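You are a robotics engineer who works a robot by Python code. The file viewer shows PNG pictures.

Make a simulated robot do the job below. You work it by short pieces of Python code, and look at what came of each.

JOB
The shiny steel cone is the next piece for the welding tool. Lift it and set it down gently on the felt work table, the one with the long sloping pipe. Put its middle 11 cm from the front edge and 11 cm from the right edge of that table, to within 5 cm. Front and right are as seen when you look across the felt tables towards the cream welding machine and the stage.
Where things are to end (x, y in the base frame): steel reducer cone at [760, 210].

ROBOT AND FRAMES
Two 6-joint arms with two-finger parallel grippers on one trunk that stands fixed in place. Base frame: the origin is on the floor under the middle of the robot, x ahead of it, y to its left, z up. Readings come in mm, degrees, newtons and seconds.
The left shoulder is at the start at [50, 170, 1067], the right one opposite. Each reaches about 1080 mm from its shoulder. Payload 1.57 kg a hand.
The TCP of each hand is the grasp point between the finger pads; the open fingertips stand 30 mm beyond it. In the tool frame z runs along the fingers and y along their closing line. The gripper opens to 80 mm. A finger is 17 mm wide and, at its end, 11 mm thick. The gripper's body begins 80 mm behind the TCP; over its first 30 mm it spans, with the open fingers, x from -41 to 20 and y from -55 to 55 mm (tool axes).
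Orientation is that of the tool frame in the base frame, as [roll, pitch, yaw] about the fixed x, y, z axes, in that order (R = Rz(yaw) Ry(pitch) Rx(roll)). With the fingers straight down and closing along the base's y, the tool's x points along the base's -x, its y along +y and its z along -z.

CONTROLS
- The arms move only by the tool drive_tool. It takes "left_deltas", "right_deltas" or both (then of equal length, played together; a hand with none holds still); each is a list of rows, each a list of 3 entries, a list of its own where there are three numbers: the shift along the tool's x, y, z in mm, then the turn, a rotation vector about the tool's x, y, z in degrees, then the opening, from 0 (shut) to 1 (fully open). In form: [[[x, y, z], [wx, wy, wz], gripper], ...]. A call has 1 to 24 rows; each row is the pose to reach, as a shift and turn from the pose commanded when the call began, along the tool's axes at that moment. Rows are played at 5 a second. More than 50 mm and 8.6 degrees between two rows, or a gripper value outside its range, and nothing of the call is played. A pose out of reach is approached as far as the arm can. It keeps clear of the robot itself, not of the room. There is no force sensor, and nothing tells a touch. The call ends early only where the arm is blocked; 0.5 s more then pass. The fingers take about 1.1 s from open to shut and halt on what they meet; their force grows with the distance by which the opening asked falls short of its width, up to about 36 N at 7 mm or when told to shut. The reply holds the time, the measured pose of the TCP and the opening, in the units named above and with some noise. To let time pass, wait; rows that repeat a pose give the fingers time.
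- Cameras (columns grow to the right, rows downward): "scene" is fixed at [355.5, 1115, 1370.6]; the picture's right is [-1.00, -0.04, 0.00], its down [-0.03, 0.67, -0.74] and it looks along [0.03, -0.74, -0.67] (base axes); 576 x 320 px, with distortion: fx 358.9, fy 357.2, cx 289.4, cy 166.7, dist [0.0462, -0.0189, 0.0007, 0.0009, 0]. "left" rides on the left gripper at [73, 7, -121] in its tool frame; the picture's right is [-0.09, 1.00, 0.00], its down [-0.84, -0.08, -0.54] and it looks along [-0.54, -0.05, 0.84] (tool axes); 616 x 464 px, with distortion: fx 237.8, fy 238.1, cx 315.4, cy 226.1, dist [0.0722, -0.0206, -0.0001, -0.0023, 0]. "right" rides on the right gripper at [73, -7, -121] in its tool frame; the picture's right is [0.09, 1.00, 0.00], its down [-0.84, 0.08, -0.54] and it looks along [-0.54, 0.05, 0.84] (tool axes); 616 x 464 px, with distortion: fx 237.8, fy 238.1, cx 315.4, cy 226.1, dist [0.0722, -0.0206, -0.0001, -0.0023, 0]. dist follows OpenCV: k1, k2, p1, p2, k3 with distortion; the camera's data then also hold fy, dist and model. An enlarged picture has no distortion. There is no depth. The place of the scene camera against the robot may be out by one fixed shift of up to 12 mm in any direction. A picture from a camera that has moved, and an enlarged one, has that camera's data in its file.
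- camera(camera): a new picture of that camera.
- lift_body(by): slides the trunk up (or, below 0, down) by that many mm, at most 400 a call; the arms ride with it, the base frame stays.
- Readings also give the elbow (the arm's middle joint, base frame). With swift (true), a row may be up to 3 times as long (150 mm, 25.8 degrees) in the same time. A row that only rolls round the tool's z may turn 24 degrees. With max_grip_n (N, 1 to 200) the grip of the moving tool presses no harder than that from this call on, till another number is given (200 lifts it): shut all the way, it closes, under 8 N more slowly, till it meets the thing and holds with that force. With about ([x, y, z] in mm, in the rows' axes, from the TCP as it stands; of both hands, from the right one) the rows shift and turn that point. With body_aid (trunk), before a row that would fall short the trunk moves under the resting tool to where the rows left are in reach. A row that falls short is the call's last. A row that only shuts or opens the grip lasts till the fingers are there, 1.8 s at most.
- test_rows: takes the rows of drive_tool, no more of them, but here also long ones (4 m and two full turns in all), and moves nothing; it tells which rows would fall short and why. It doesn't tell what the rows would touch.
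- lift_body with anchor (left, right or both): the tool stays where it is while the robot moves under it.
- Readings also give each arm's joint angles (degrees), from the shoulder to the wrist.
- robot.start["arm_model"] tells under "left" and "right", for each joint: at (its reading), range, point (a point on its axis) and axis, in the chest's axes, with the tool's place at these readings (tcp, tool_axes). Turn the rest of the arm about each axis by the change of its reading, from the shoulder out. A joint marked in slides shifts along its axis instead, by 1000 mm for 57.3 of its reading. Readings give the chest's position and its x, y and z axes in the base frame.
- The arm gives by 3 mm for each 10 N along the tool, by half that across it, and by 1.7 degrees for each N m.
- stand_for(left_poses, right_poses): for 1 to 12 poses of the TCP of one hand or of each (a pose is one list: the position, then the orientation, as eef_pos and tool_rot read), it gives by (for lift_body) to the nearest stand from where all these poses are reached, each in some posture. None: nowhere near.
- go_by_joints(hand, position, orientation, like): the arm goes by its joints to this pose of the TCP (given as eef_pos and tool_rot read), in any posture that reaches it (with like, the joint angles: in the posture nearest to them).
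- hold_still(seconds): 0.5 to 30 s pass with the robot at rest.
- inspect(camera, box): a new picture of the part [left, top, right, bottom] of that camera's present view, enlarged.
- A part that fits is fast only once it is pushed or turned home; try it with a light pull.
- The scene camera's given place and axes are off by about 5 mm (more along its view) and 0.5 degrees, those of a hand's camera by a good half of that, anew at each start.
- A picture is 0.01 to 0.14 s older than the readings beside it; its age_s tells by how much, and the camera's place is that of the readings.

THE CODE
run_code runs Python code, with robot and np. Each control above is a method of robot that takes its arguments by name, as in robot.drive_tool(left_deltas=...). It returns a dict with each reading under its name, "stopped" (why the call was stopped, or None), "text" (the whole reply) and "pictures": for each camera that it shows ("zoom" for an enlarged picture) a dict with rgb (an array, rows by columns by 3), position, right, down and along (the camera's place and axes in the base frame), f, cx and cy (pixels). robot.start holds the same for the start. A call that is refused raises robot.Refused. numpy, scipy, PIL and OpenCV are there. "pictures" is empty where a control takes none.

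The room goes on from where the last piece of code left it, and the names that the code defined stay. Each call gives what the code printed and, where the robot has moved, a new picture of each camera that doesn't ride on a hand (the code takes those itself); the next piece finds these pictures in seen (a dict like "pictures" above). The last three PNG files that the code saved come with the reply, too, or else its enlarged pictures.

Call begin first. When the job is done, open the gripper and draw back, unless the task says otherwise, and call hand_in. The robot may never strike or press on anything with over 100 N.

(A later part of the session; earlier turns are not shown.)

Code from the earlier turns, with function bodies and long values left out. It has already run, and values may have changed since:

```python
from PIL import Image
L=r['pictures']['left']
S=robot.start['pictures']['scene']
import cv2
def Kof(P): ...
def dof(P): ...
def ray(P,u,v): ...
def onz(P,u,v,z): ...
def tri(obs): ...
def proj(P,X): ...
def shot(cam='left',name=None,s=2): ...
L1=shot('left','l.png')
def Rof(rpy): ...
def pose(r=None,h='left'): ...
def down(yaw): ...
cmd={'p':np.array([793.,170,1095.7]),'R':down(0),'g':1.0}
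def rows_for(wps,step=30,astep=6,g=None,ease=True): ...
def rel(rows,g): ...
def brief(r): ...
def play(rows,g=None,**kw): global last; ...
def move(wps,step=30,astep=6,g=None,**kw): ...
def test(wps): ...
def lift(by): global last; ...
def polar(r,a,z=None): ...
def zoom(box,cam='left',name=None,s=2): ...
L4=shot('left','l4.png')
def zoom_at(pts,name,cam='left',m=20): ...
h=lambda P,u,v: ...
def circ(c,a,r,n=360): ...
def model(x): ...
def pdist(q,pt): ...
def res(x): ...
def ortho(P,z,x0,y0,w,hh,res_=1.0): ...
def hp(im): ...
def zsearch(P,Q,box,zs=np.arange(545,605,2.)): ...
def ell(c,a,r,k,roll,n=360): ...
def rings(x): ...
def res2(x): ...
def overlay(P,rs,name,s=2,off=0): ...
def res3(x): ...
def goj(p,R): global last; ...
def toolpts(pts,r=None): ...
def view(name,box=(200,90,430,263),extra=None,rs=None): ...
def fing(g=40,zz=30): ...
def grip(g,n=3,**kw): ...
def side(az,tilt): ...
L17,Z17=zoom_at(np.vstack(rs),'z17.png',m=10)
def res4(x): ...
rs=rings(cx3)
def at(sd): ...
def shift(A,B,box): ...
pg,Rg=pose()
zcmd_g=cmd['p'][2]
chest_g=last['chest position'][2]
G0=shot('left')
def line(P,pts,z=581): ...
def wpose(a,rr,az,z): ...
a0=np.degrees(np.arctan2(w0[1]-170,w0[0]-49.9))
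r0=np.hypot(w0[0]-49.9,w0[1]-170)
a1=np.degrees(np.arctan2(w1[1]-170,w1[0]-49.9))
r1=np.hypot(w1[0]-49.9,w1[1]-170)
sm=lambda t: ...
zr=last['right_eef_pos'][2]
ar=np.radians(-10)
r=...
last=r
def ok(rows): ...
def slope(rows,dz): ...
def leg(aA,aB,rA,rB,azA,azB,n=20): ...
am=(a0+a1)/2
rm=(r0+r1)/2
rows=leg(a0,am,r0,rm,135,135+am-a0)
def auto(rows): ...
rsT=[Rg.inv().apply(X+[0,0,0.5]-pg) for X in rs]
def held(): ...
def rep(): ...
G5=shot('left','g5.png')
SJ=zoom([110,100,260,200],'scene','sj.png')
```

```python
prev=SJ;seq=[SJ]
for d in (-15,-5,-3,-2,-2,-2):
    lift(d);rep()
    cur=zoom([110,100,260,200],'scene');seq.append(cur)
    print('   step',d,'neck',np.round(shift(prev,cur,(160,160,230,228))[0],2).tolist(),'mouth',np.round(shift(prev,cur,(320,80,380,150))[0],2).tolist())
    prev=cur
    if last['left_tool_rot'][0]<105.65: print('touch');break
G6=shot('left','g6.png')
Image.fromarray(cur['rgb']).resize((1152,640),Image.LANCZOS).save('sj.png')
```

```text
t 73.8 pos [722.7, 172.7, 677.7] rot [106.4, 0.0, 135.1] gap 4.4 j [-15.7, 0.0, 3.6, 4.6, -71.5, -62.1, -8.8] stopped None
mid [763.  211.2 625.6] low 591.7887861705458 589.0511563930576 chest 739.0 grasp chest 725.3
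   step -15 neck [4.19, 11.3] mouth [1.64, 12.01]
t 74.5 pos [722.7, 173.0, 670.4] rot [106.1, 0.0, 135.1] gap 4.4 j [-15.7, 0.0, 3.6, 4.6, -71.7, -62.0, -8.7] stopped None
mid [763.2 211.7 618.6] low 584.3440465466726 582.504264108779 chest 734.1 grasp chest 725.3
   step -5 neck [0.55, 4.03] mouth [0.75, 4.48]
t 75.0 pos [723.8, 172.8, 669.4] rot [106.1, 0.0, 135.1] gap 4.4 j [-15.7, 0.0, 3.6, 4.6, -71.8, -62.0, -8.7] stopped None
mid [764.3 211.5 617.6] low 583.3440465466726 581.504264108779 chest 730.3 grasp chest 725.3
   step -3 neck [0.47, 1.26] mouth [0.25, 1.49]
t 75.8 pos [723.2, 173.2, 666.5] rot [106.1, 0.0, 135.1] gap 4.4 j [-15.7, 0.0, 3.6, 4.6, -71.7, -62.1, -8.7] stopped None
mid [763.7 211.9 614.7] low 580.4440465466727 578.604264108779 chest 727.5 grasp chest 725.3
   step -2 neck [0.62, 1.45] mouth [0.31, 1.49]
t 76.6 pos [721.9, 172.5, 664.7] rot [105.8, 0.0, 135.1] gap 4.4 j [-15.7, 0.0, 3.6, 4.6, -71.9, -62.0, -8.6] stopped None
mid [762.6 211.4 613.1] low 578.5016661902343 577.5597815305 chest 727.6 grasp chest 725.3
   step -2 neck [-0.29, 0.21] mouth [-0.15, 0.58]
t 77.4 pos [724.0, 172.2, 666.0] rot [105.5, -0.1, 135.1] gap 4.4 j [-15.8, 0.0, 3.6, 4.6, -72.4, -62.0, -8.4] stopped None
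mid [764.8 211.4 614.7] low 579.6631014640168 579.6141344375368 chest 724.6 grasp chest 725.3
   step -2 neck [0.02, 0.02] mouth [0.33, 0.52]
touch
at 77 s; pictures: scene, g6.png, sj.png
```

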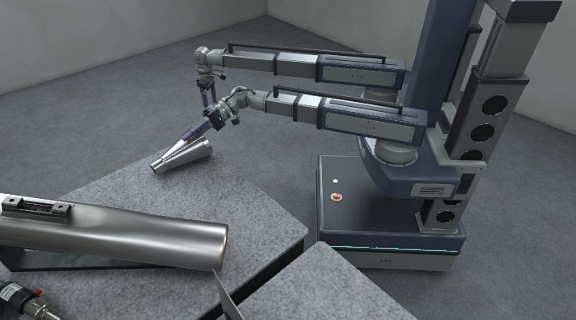

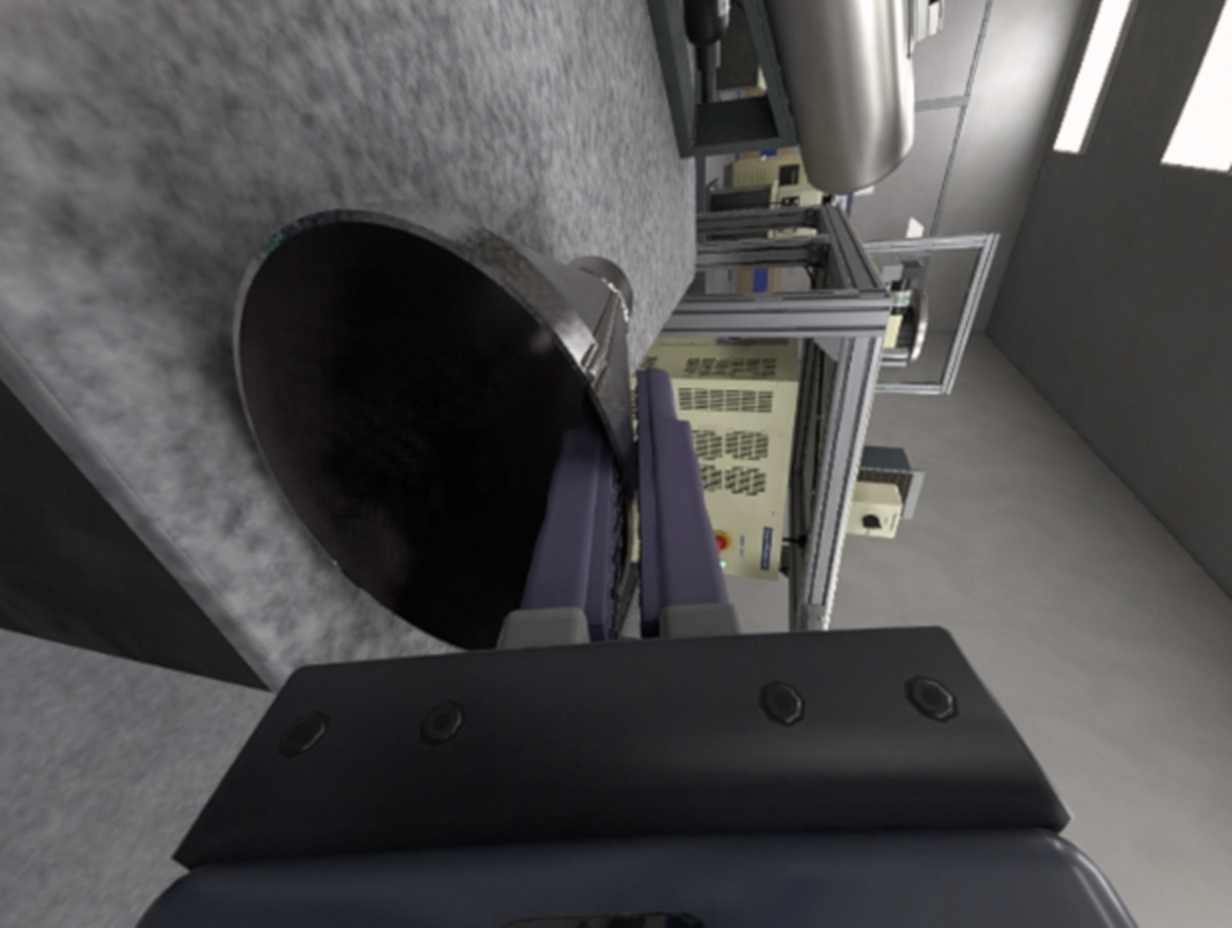

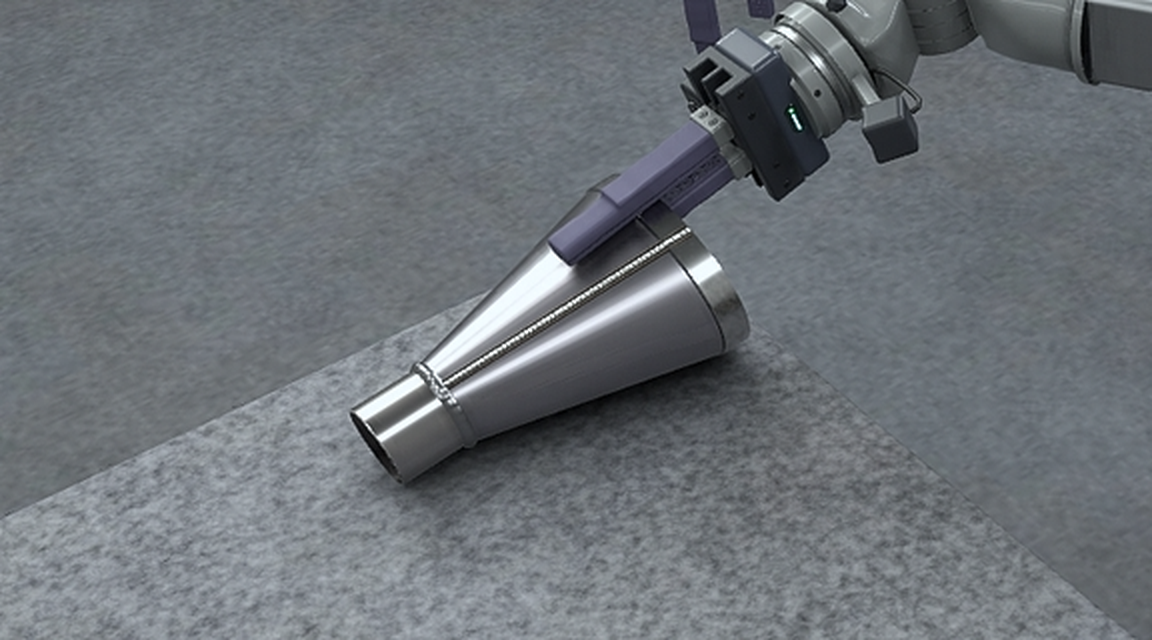

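```python
S0=cur
grip(0.12,4);grip(0.3,3);grip(0.55,3)
last=robot.hold_still(seconds=1.0)
cur=zoom([110,100,260,200],'scene','sj.png')
print(shift(S0,cur,(160,170,240,250)),shift(S0,cur,(330,110,380,180)))
G7=shot('left','g7.png')
```

```text
t 78.8 pos [723.1, 173.4, 663.9] rot [105.9, 0.1, 135.1] gap 9.1 j [-15.6, 0.0, 3.6, 4.6, -71.8, -62.0, -8.7] stopped None
t 80.6 pos [722.8, 173.9, 664.4] rot [105.8, 0.1, 135.1] gap 24.0 j [-15.6, 0.0, 3.6, 4.6, -72.0, -62.0, -8.7] stopped None
t 81.8 pos [723.3, 173.7, 664.3] rot [105.8, 0.0, 135.1] gap 44.2 j [-15.6, 0.0, 3.6, 4.6, -71.9, -62.0, -8.7] stopped None
((-0.08987954185067792, 0.20004315020378982), 0.9931468251347542) ((-0.2472159368343405, 0.31491280980025493), 0.8841946236292522)
at 83 s; pictures: scene, sj.png, g7.png
```

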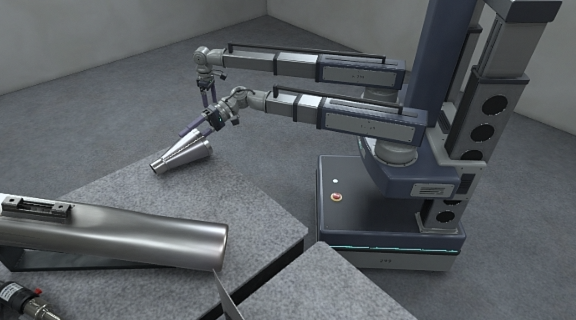

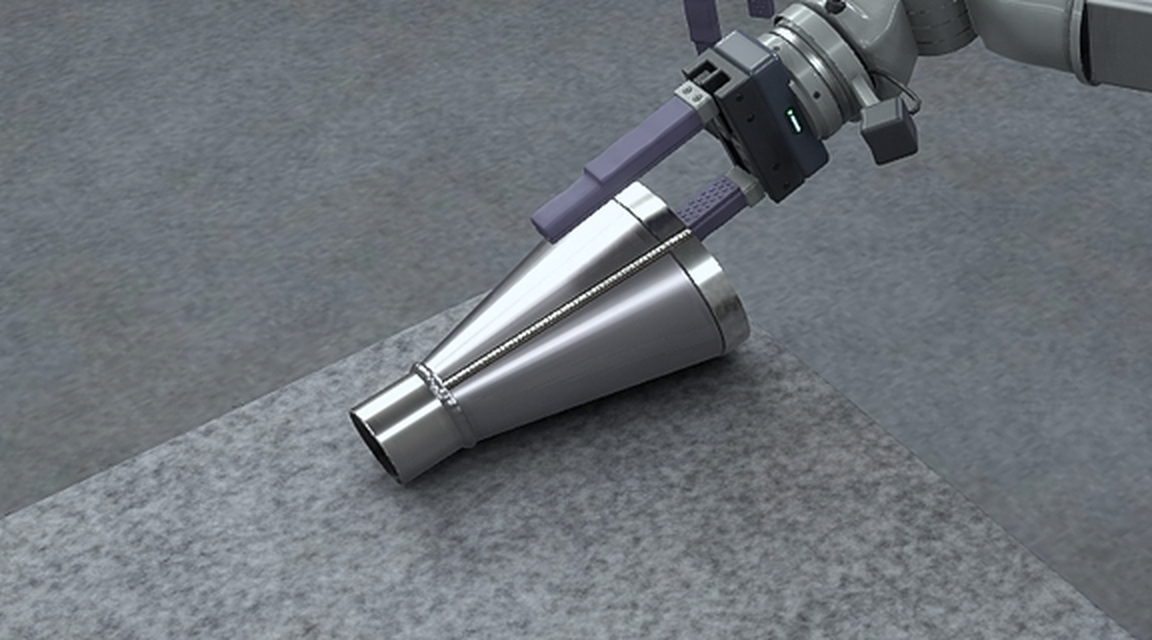

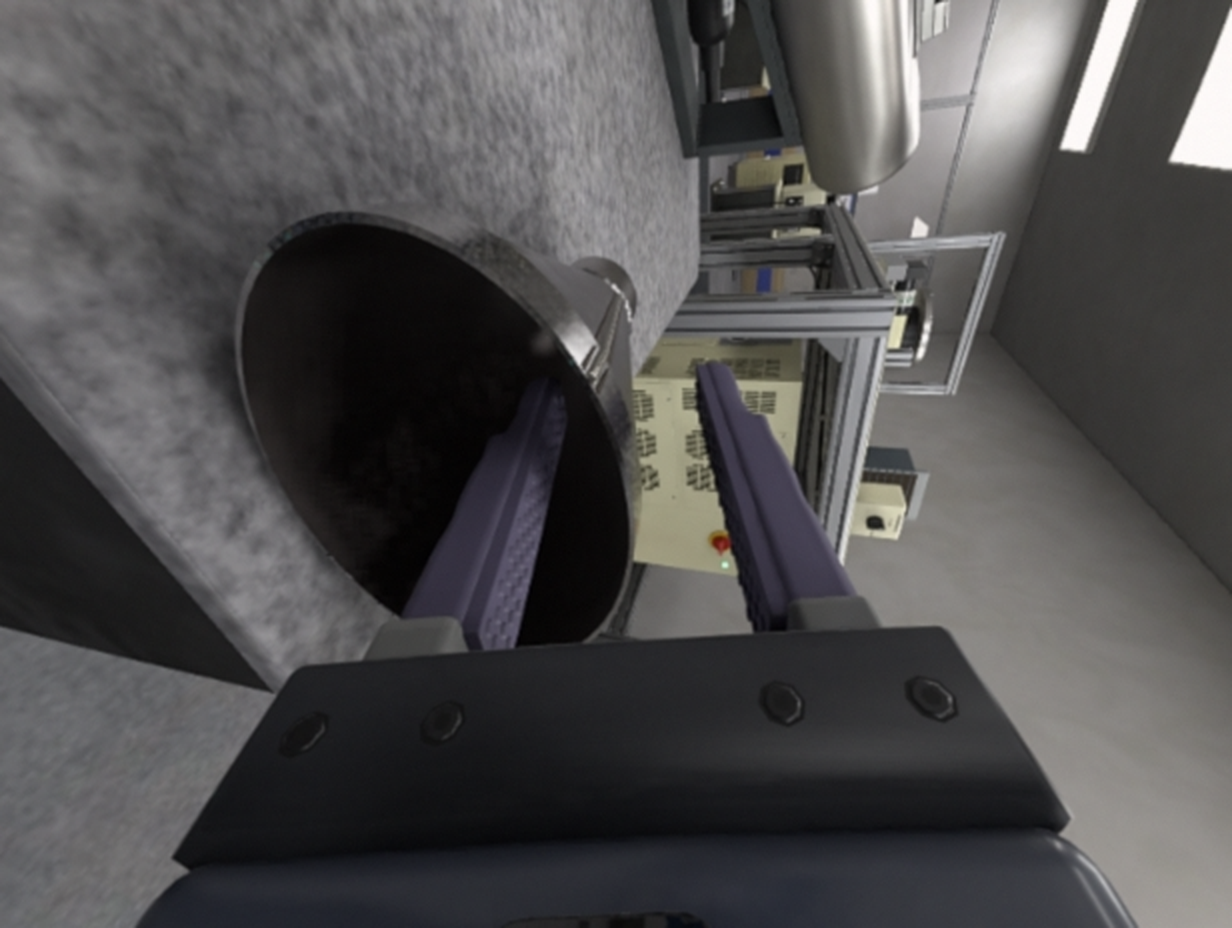

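```python
lift(10)
auto(rows_for([(cmd['p']-np.array([.7071,.7071,0])*95,cmd['R'])],step=7))
cur=zoom([110,100,260,200],'scene','sj.png')
print(shift(S0,cur,(160,170,240,250)),shift(S0,cur,(330,110,380,180)))
G8=shot('left','g8.png')
```

```text
t 83.7 pos [722.6, 173.2, 674.0] rot [105.8, 0.0, 135.1] gap 44.2 j [-15.6, 0.0, 3.6, 4.6, -71.9, -62.0, -8.7] stopped None
good [-4, -3, -2, -1, 0, 1, 2]
t 87.0 pos [654.3, 106.7, 674.0] rot [105.9, 0.1, 135.1] gap 44.2 j [-25.1, 0.0, 2.5, 3.4, -73.0, -71.0, -5.7] stopped None
((-0.06882409568498815, 0.20321467889097988), 0.9931228072941303) ((0.04860393399901852, 0.4583614518345982), 1.0233484718534682)
at 87 s; pictures: scene, sj.png, g8.png
```

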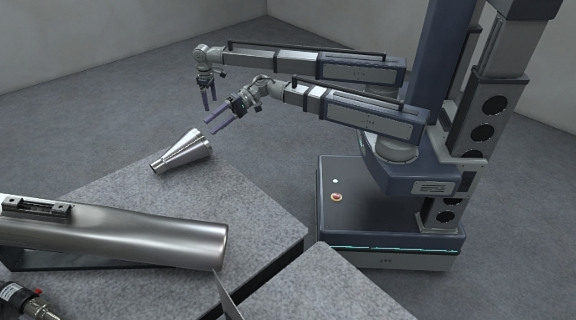

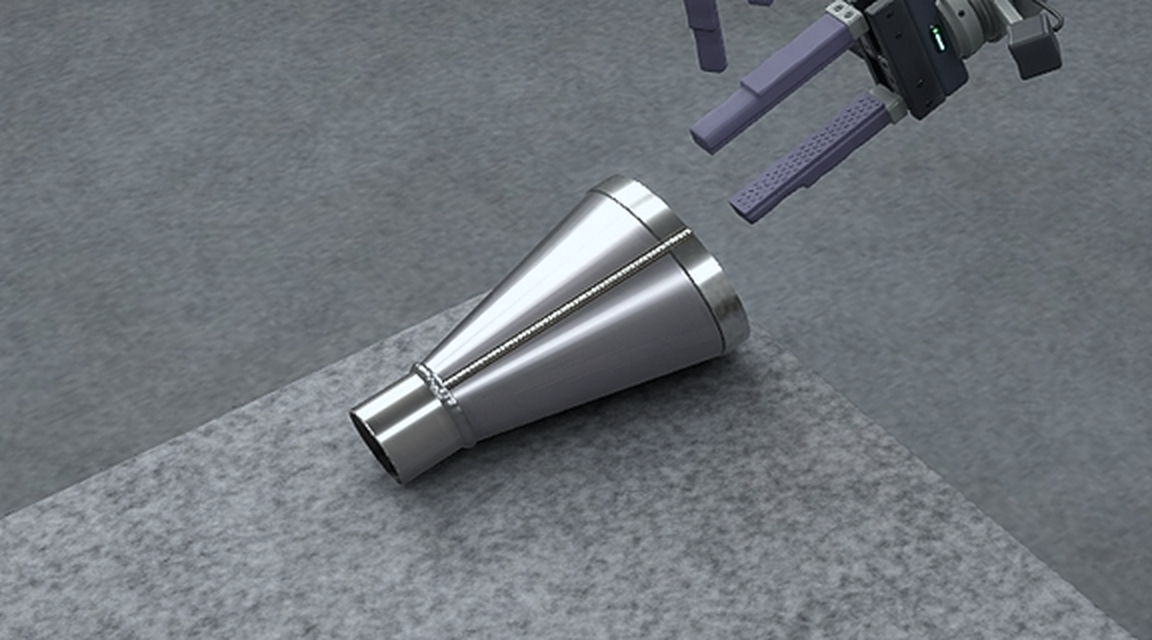

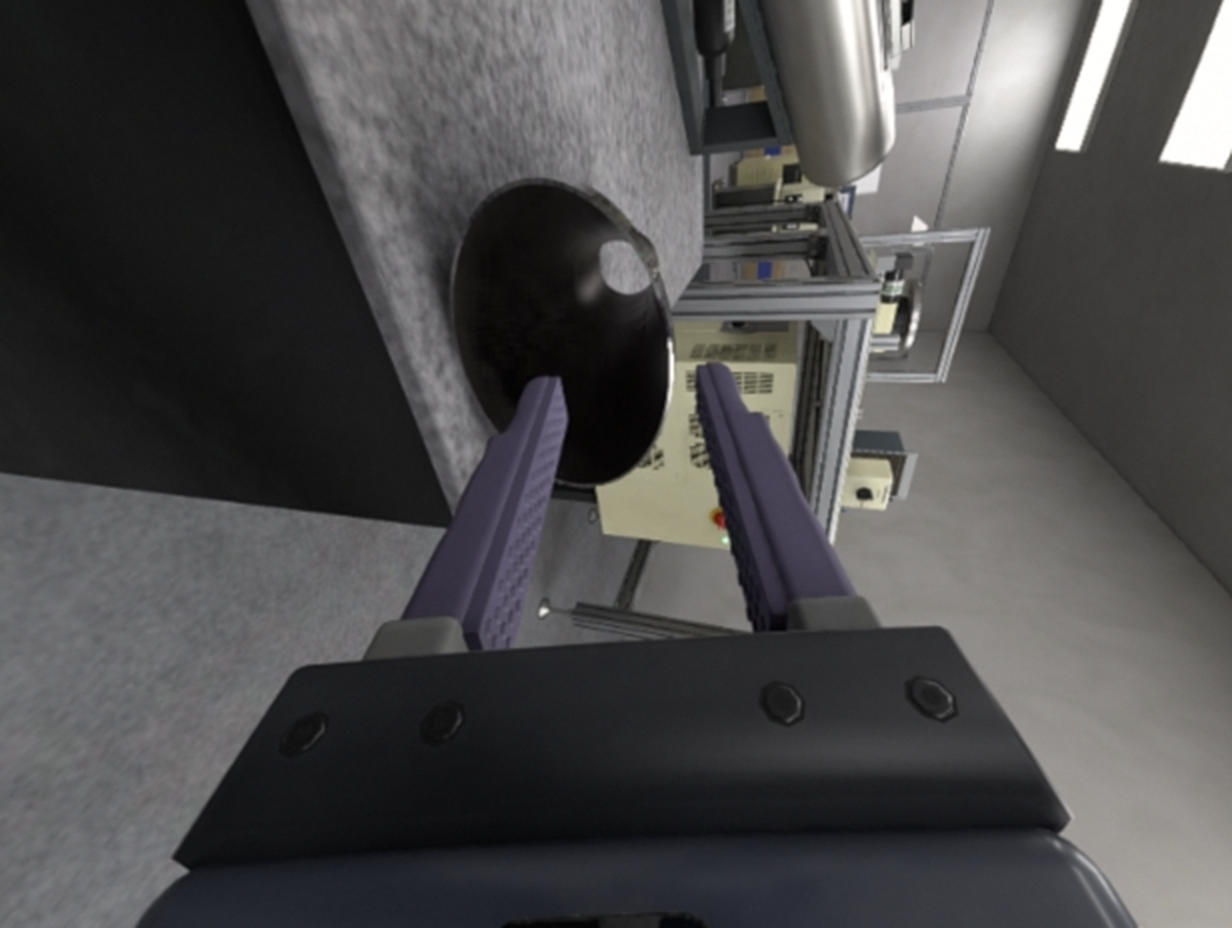

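```python
lift(400)
grip(1.0,3)
goj([700,170,last['chest position'][2]-220],down(0))
last=robot.hold_still(seconds=2)
F=shot('left','f.png')
O=ortho(F,612,600,20,320,340,0.5)
O2=ortho(F,580,600,20,320,340,0.5)
for im in (O,O2): cv2.drawMarker(im,(320,380),(0,255,0),cv2.MARKER_CROSS,30,1)
cv2.circle(O,(320,380),100,(0,255,0),1)
Image.fromarray(np.hstack([O[::-1],O2[::-1]])).save('ortho.png')
SF_=robot.camera(camera='scene')['pictures']['scene']
Image.fromarray(np.vstack([S['rgb'],SF_['rgb']])).resize((1152,1280),Image.LANCZOS).save('cmp.png')
```

```text
t 91.9 pos [654.4, 106.8, 1072.6] rot [105.9, 0.0, 135.1] gap 44.2 j [-25.0, 0.0, 2.5, 3.4, -73.0, -71.0, -5.7] stopped None
t 93.0 pos [655.3, 106.8, 1073.5] rot [105.9, 0.0, 135.1] gap 79.9 j [-25.0, 0.0, 2.5, 3.4, -73.1, -71.0, -5.7] stopped None
t 95.2 pos [700.3, 169.2, 913.6] rot [179.9, -0.1, 180.0] gap 79.9 j [0.0, 0.0, 6.7, 7.6, -0.1, -90.2, 0.0] stopped None
at 97 s; pictures: scene, f.png, ortho.png, cmp.png
```

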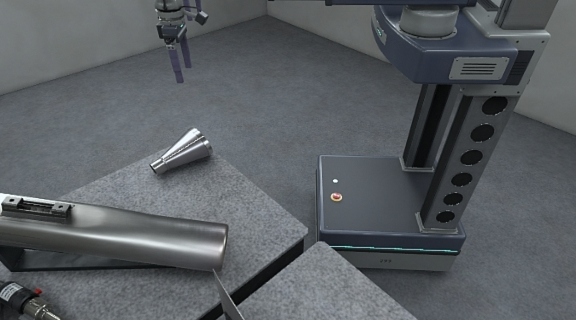

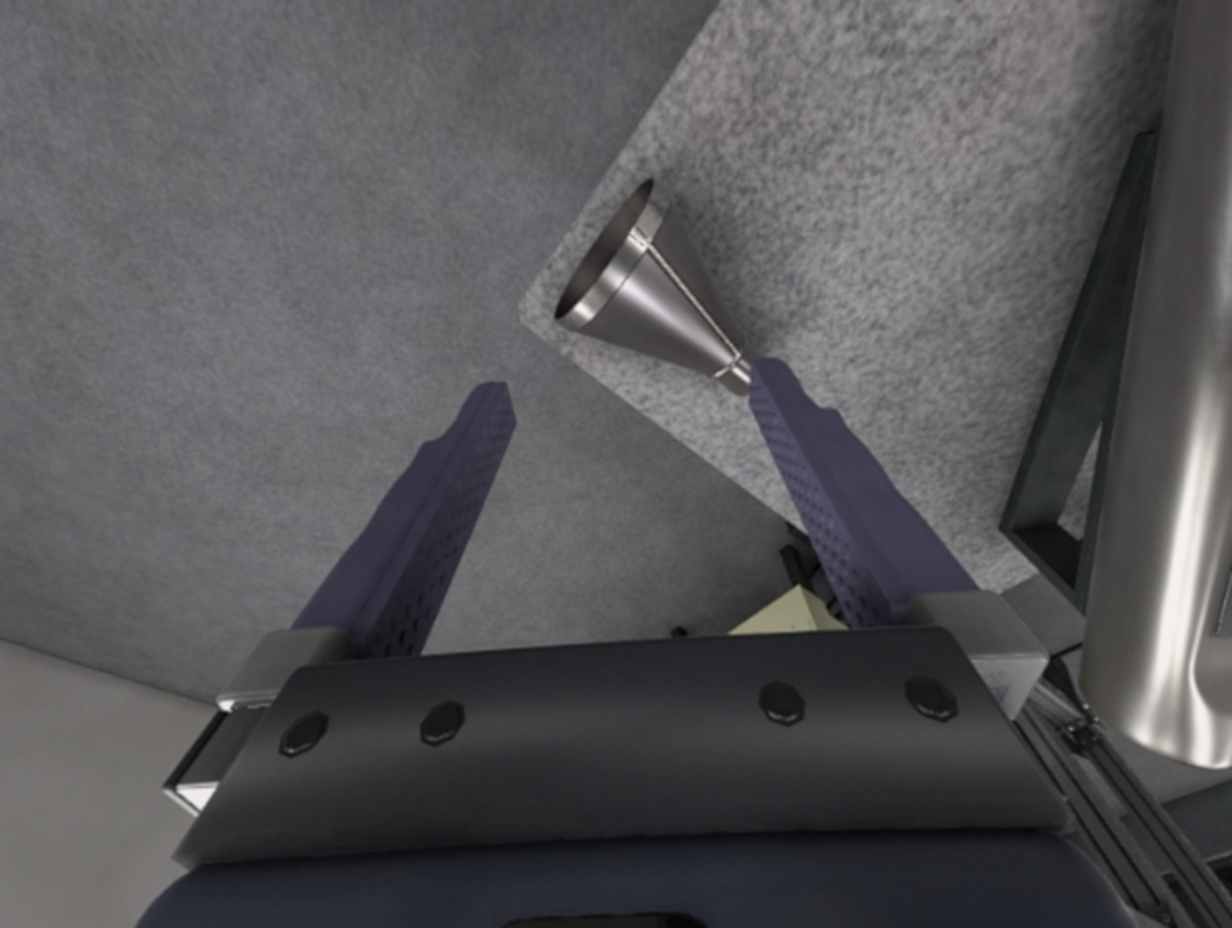

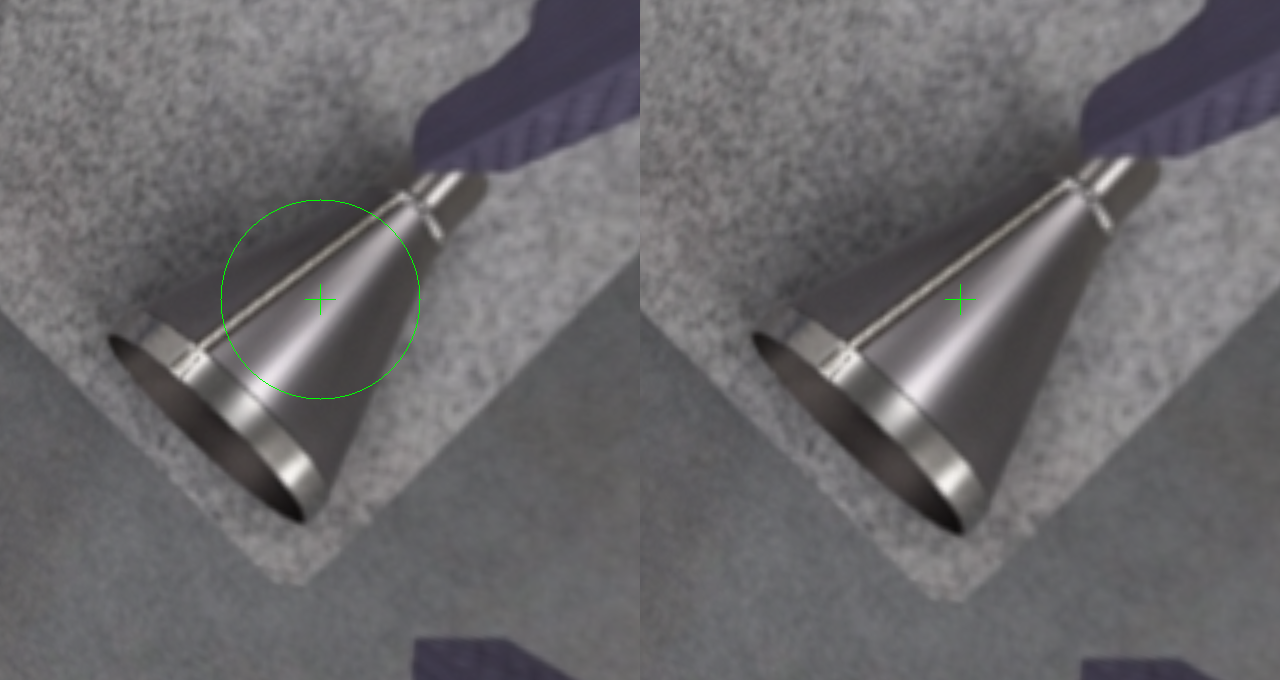

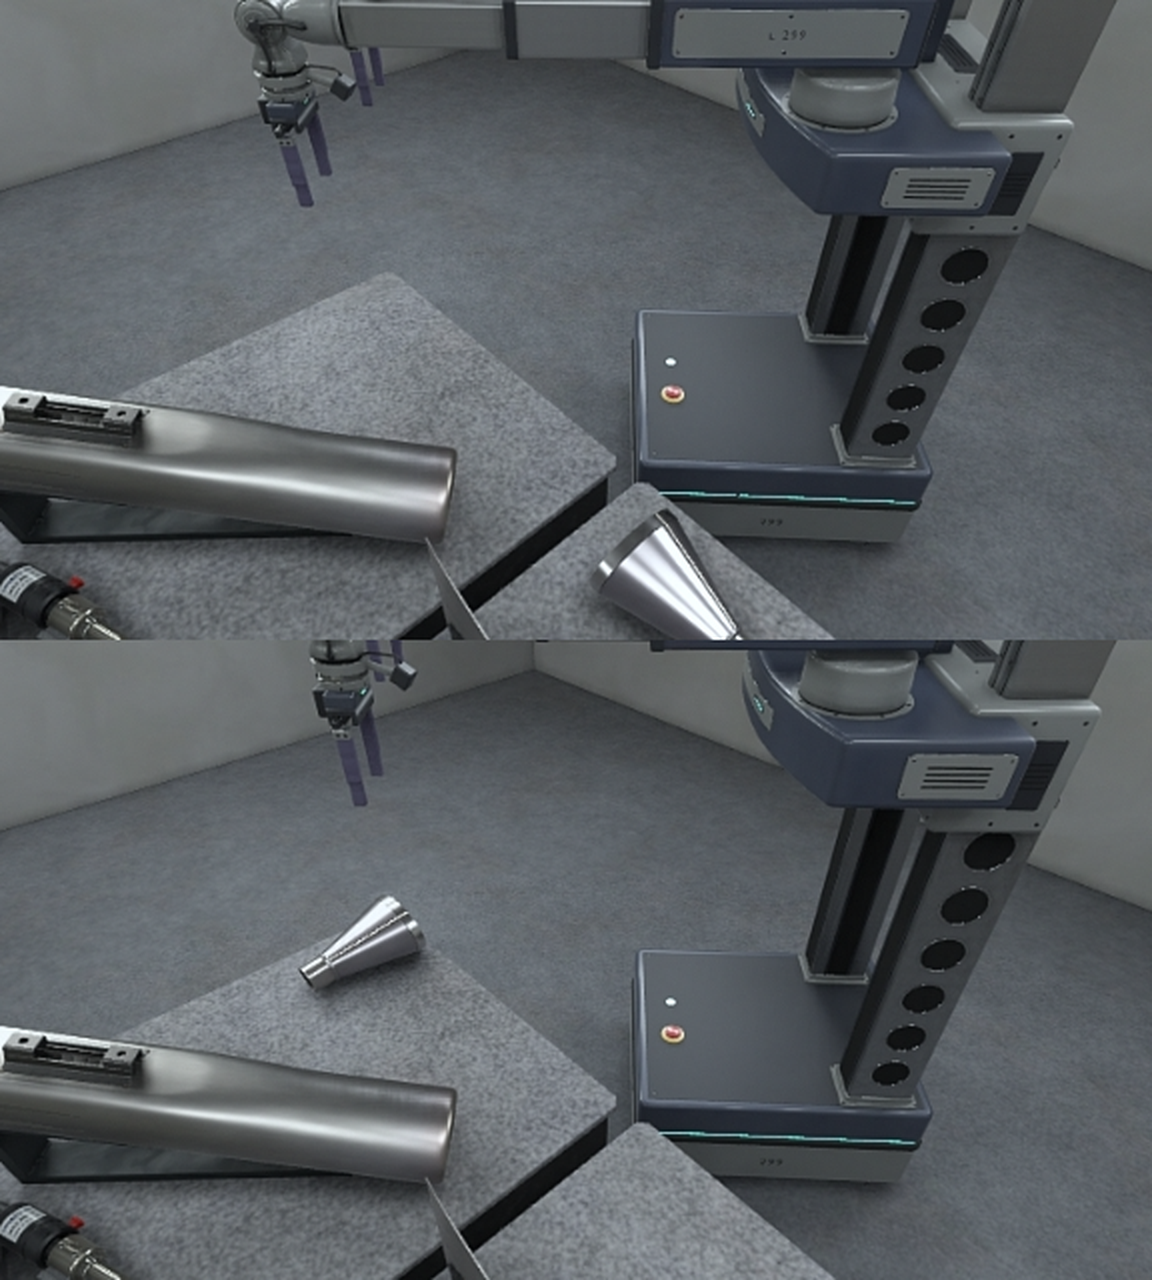

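Request:
hand_in()

```text
Handed in.
```

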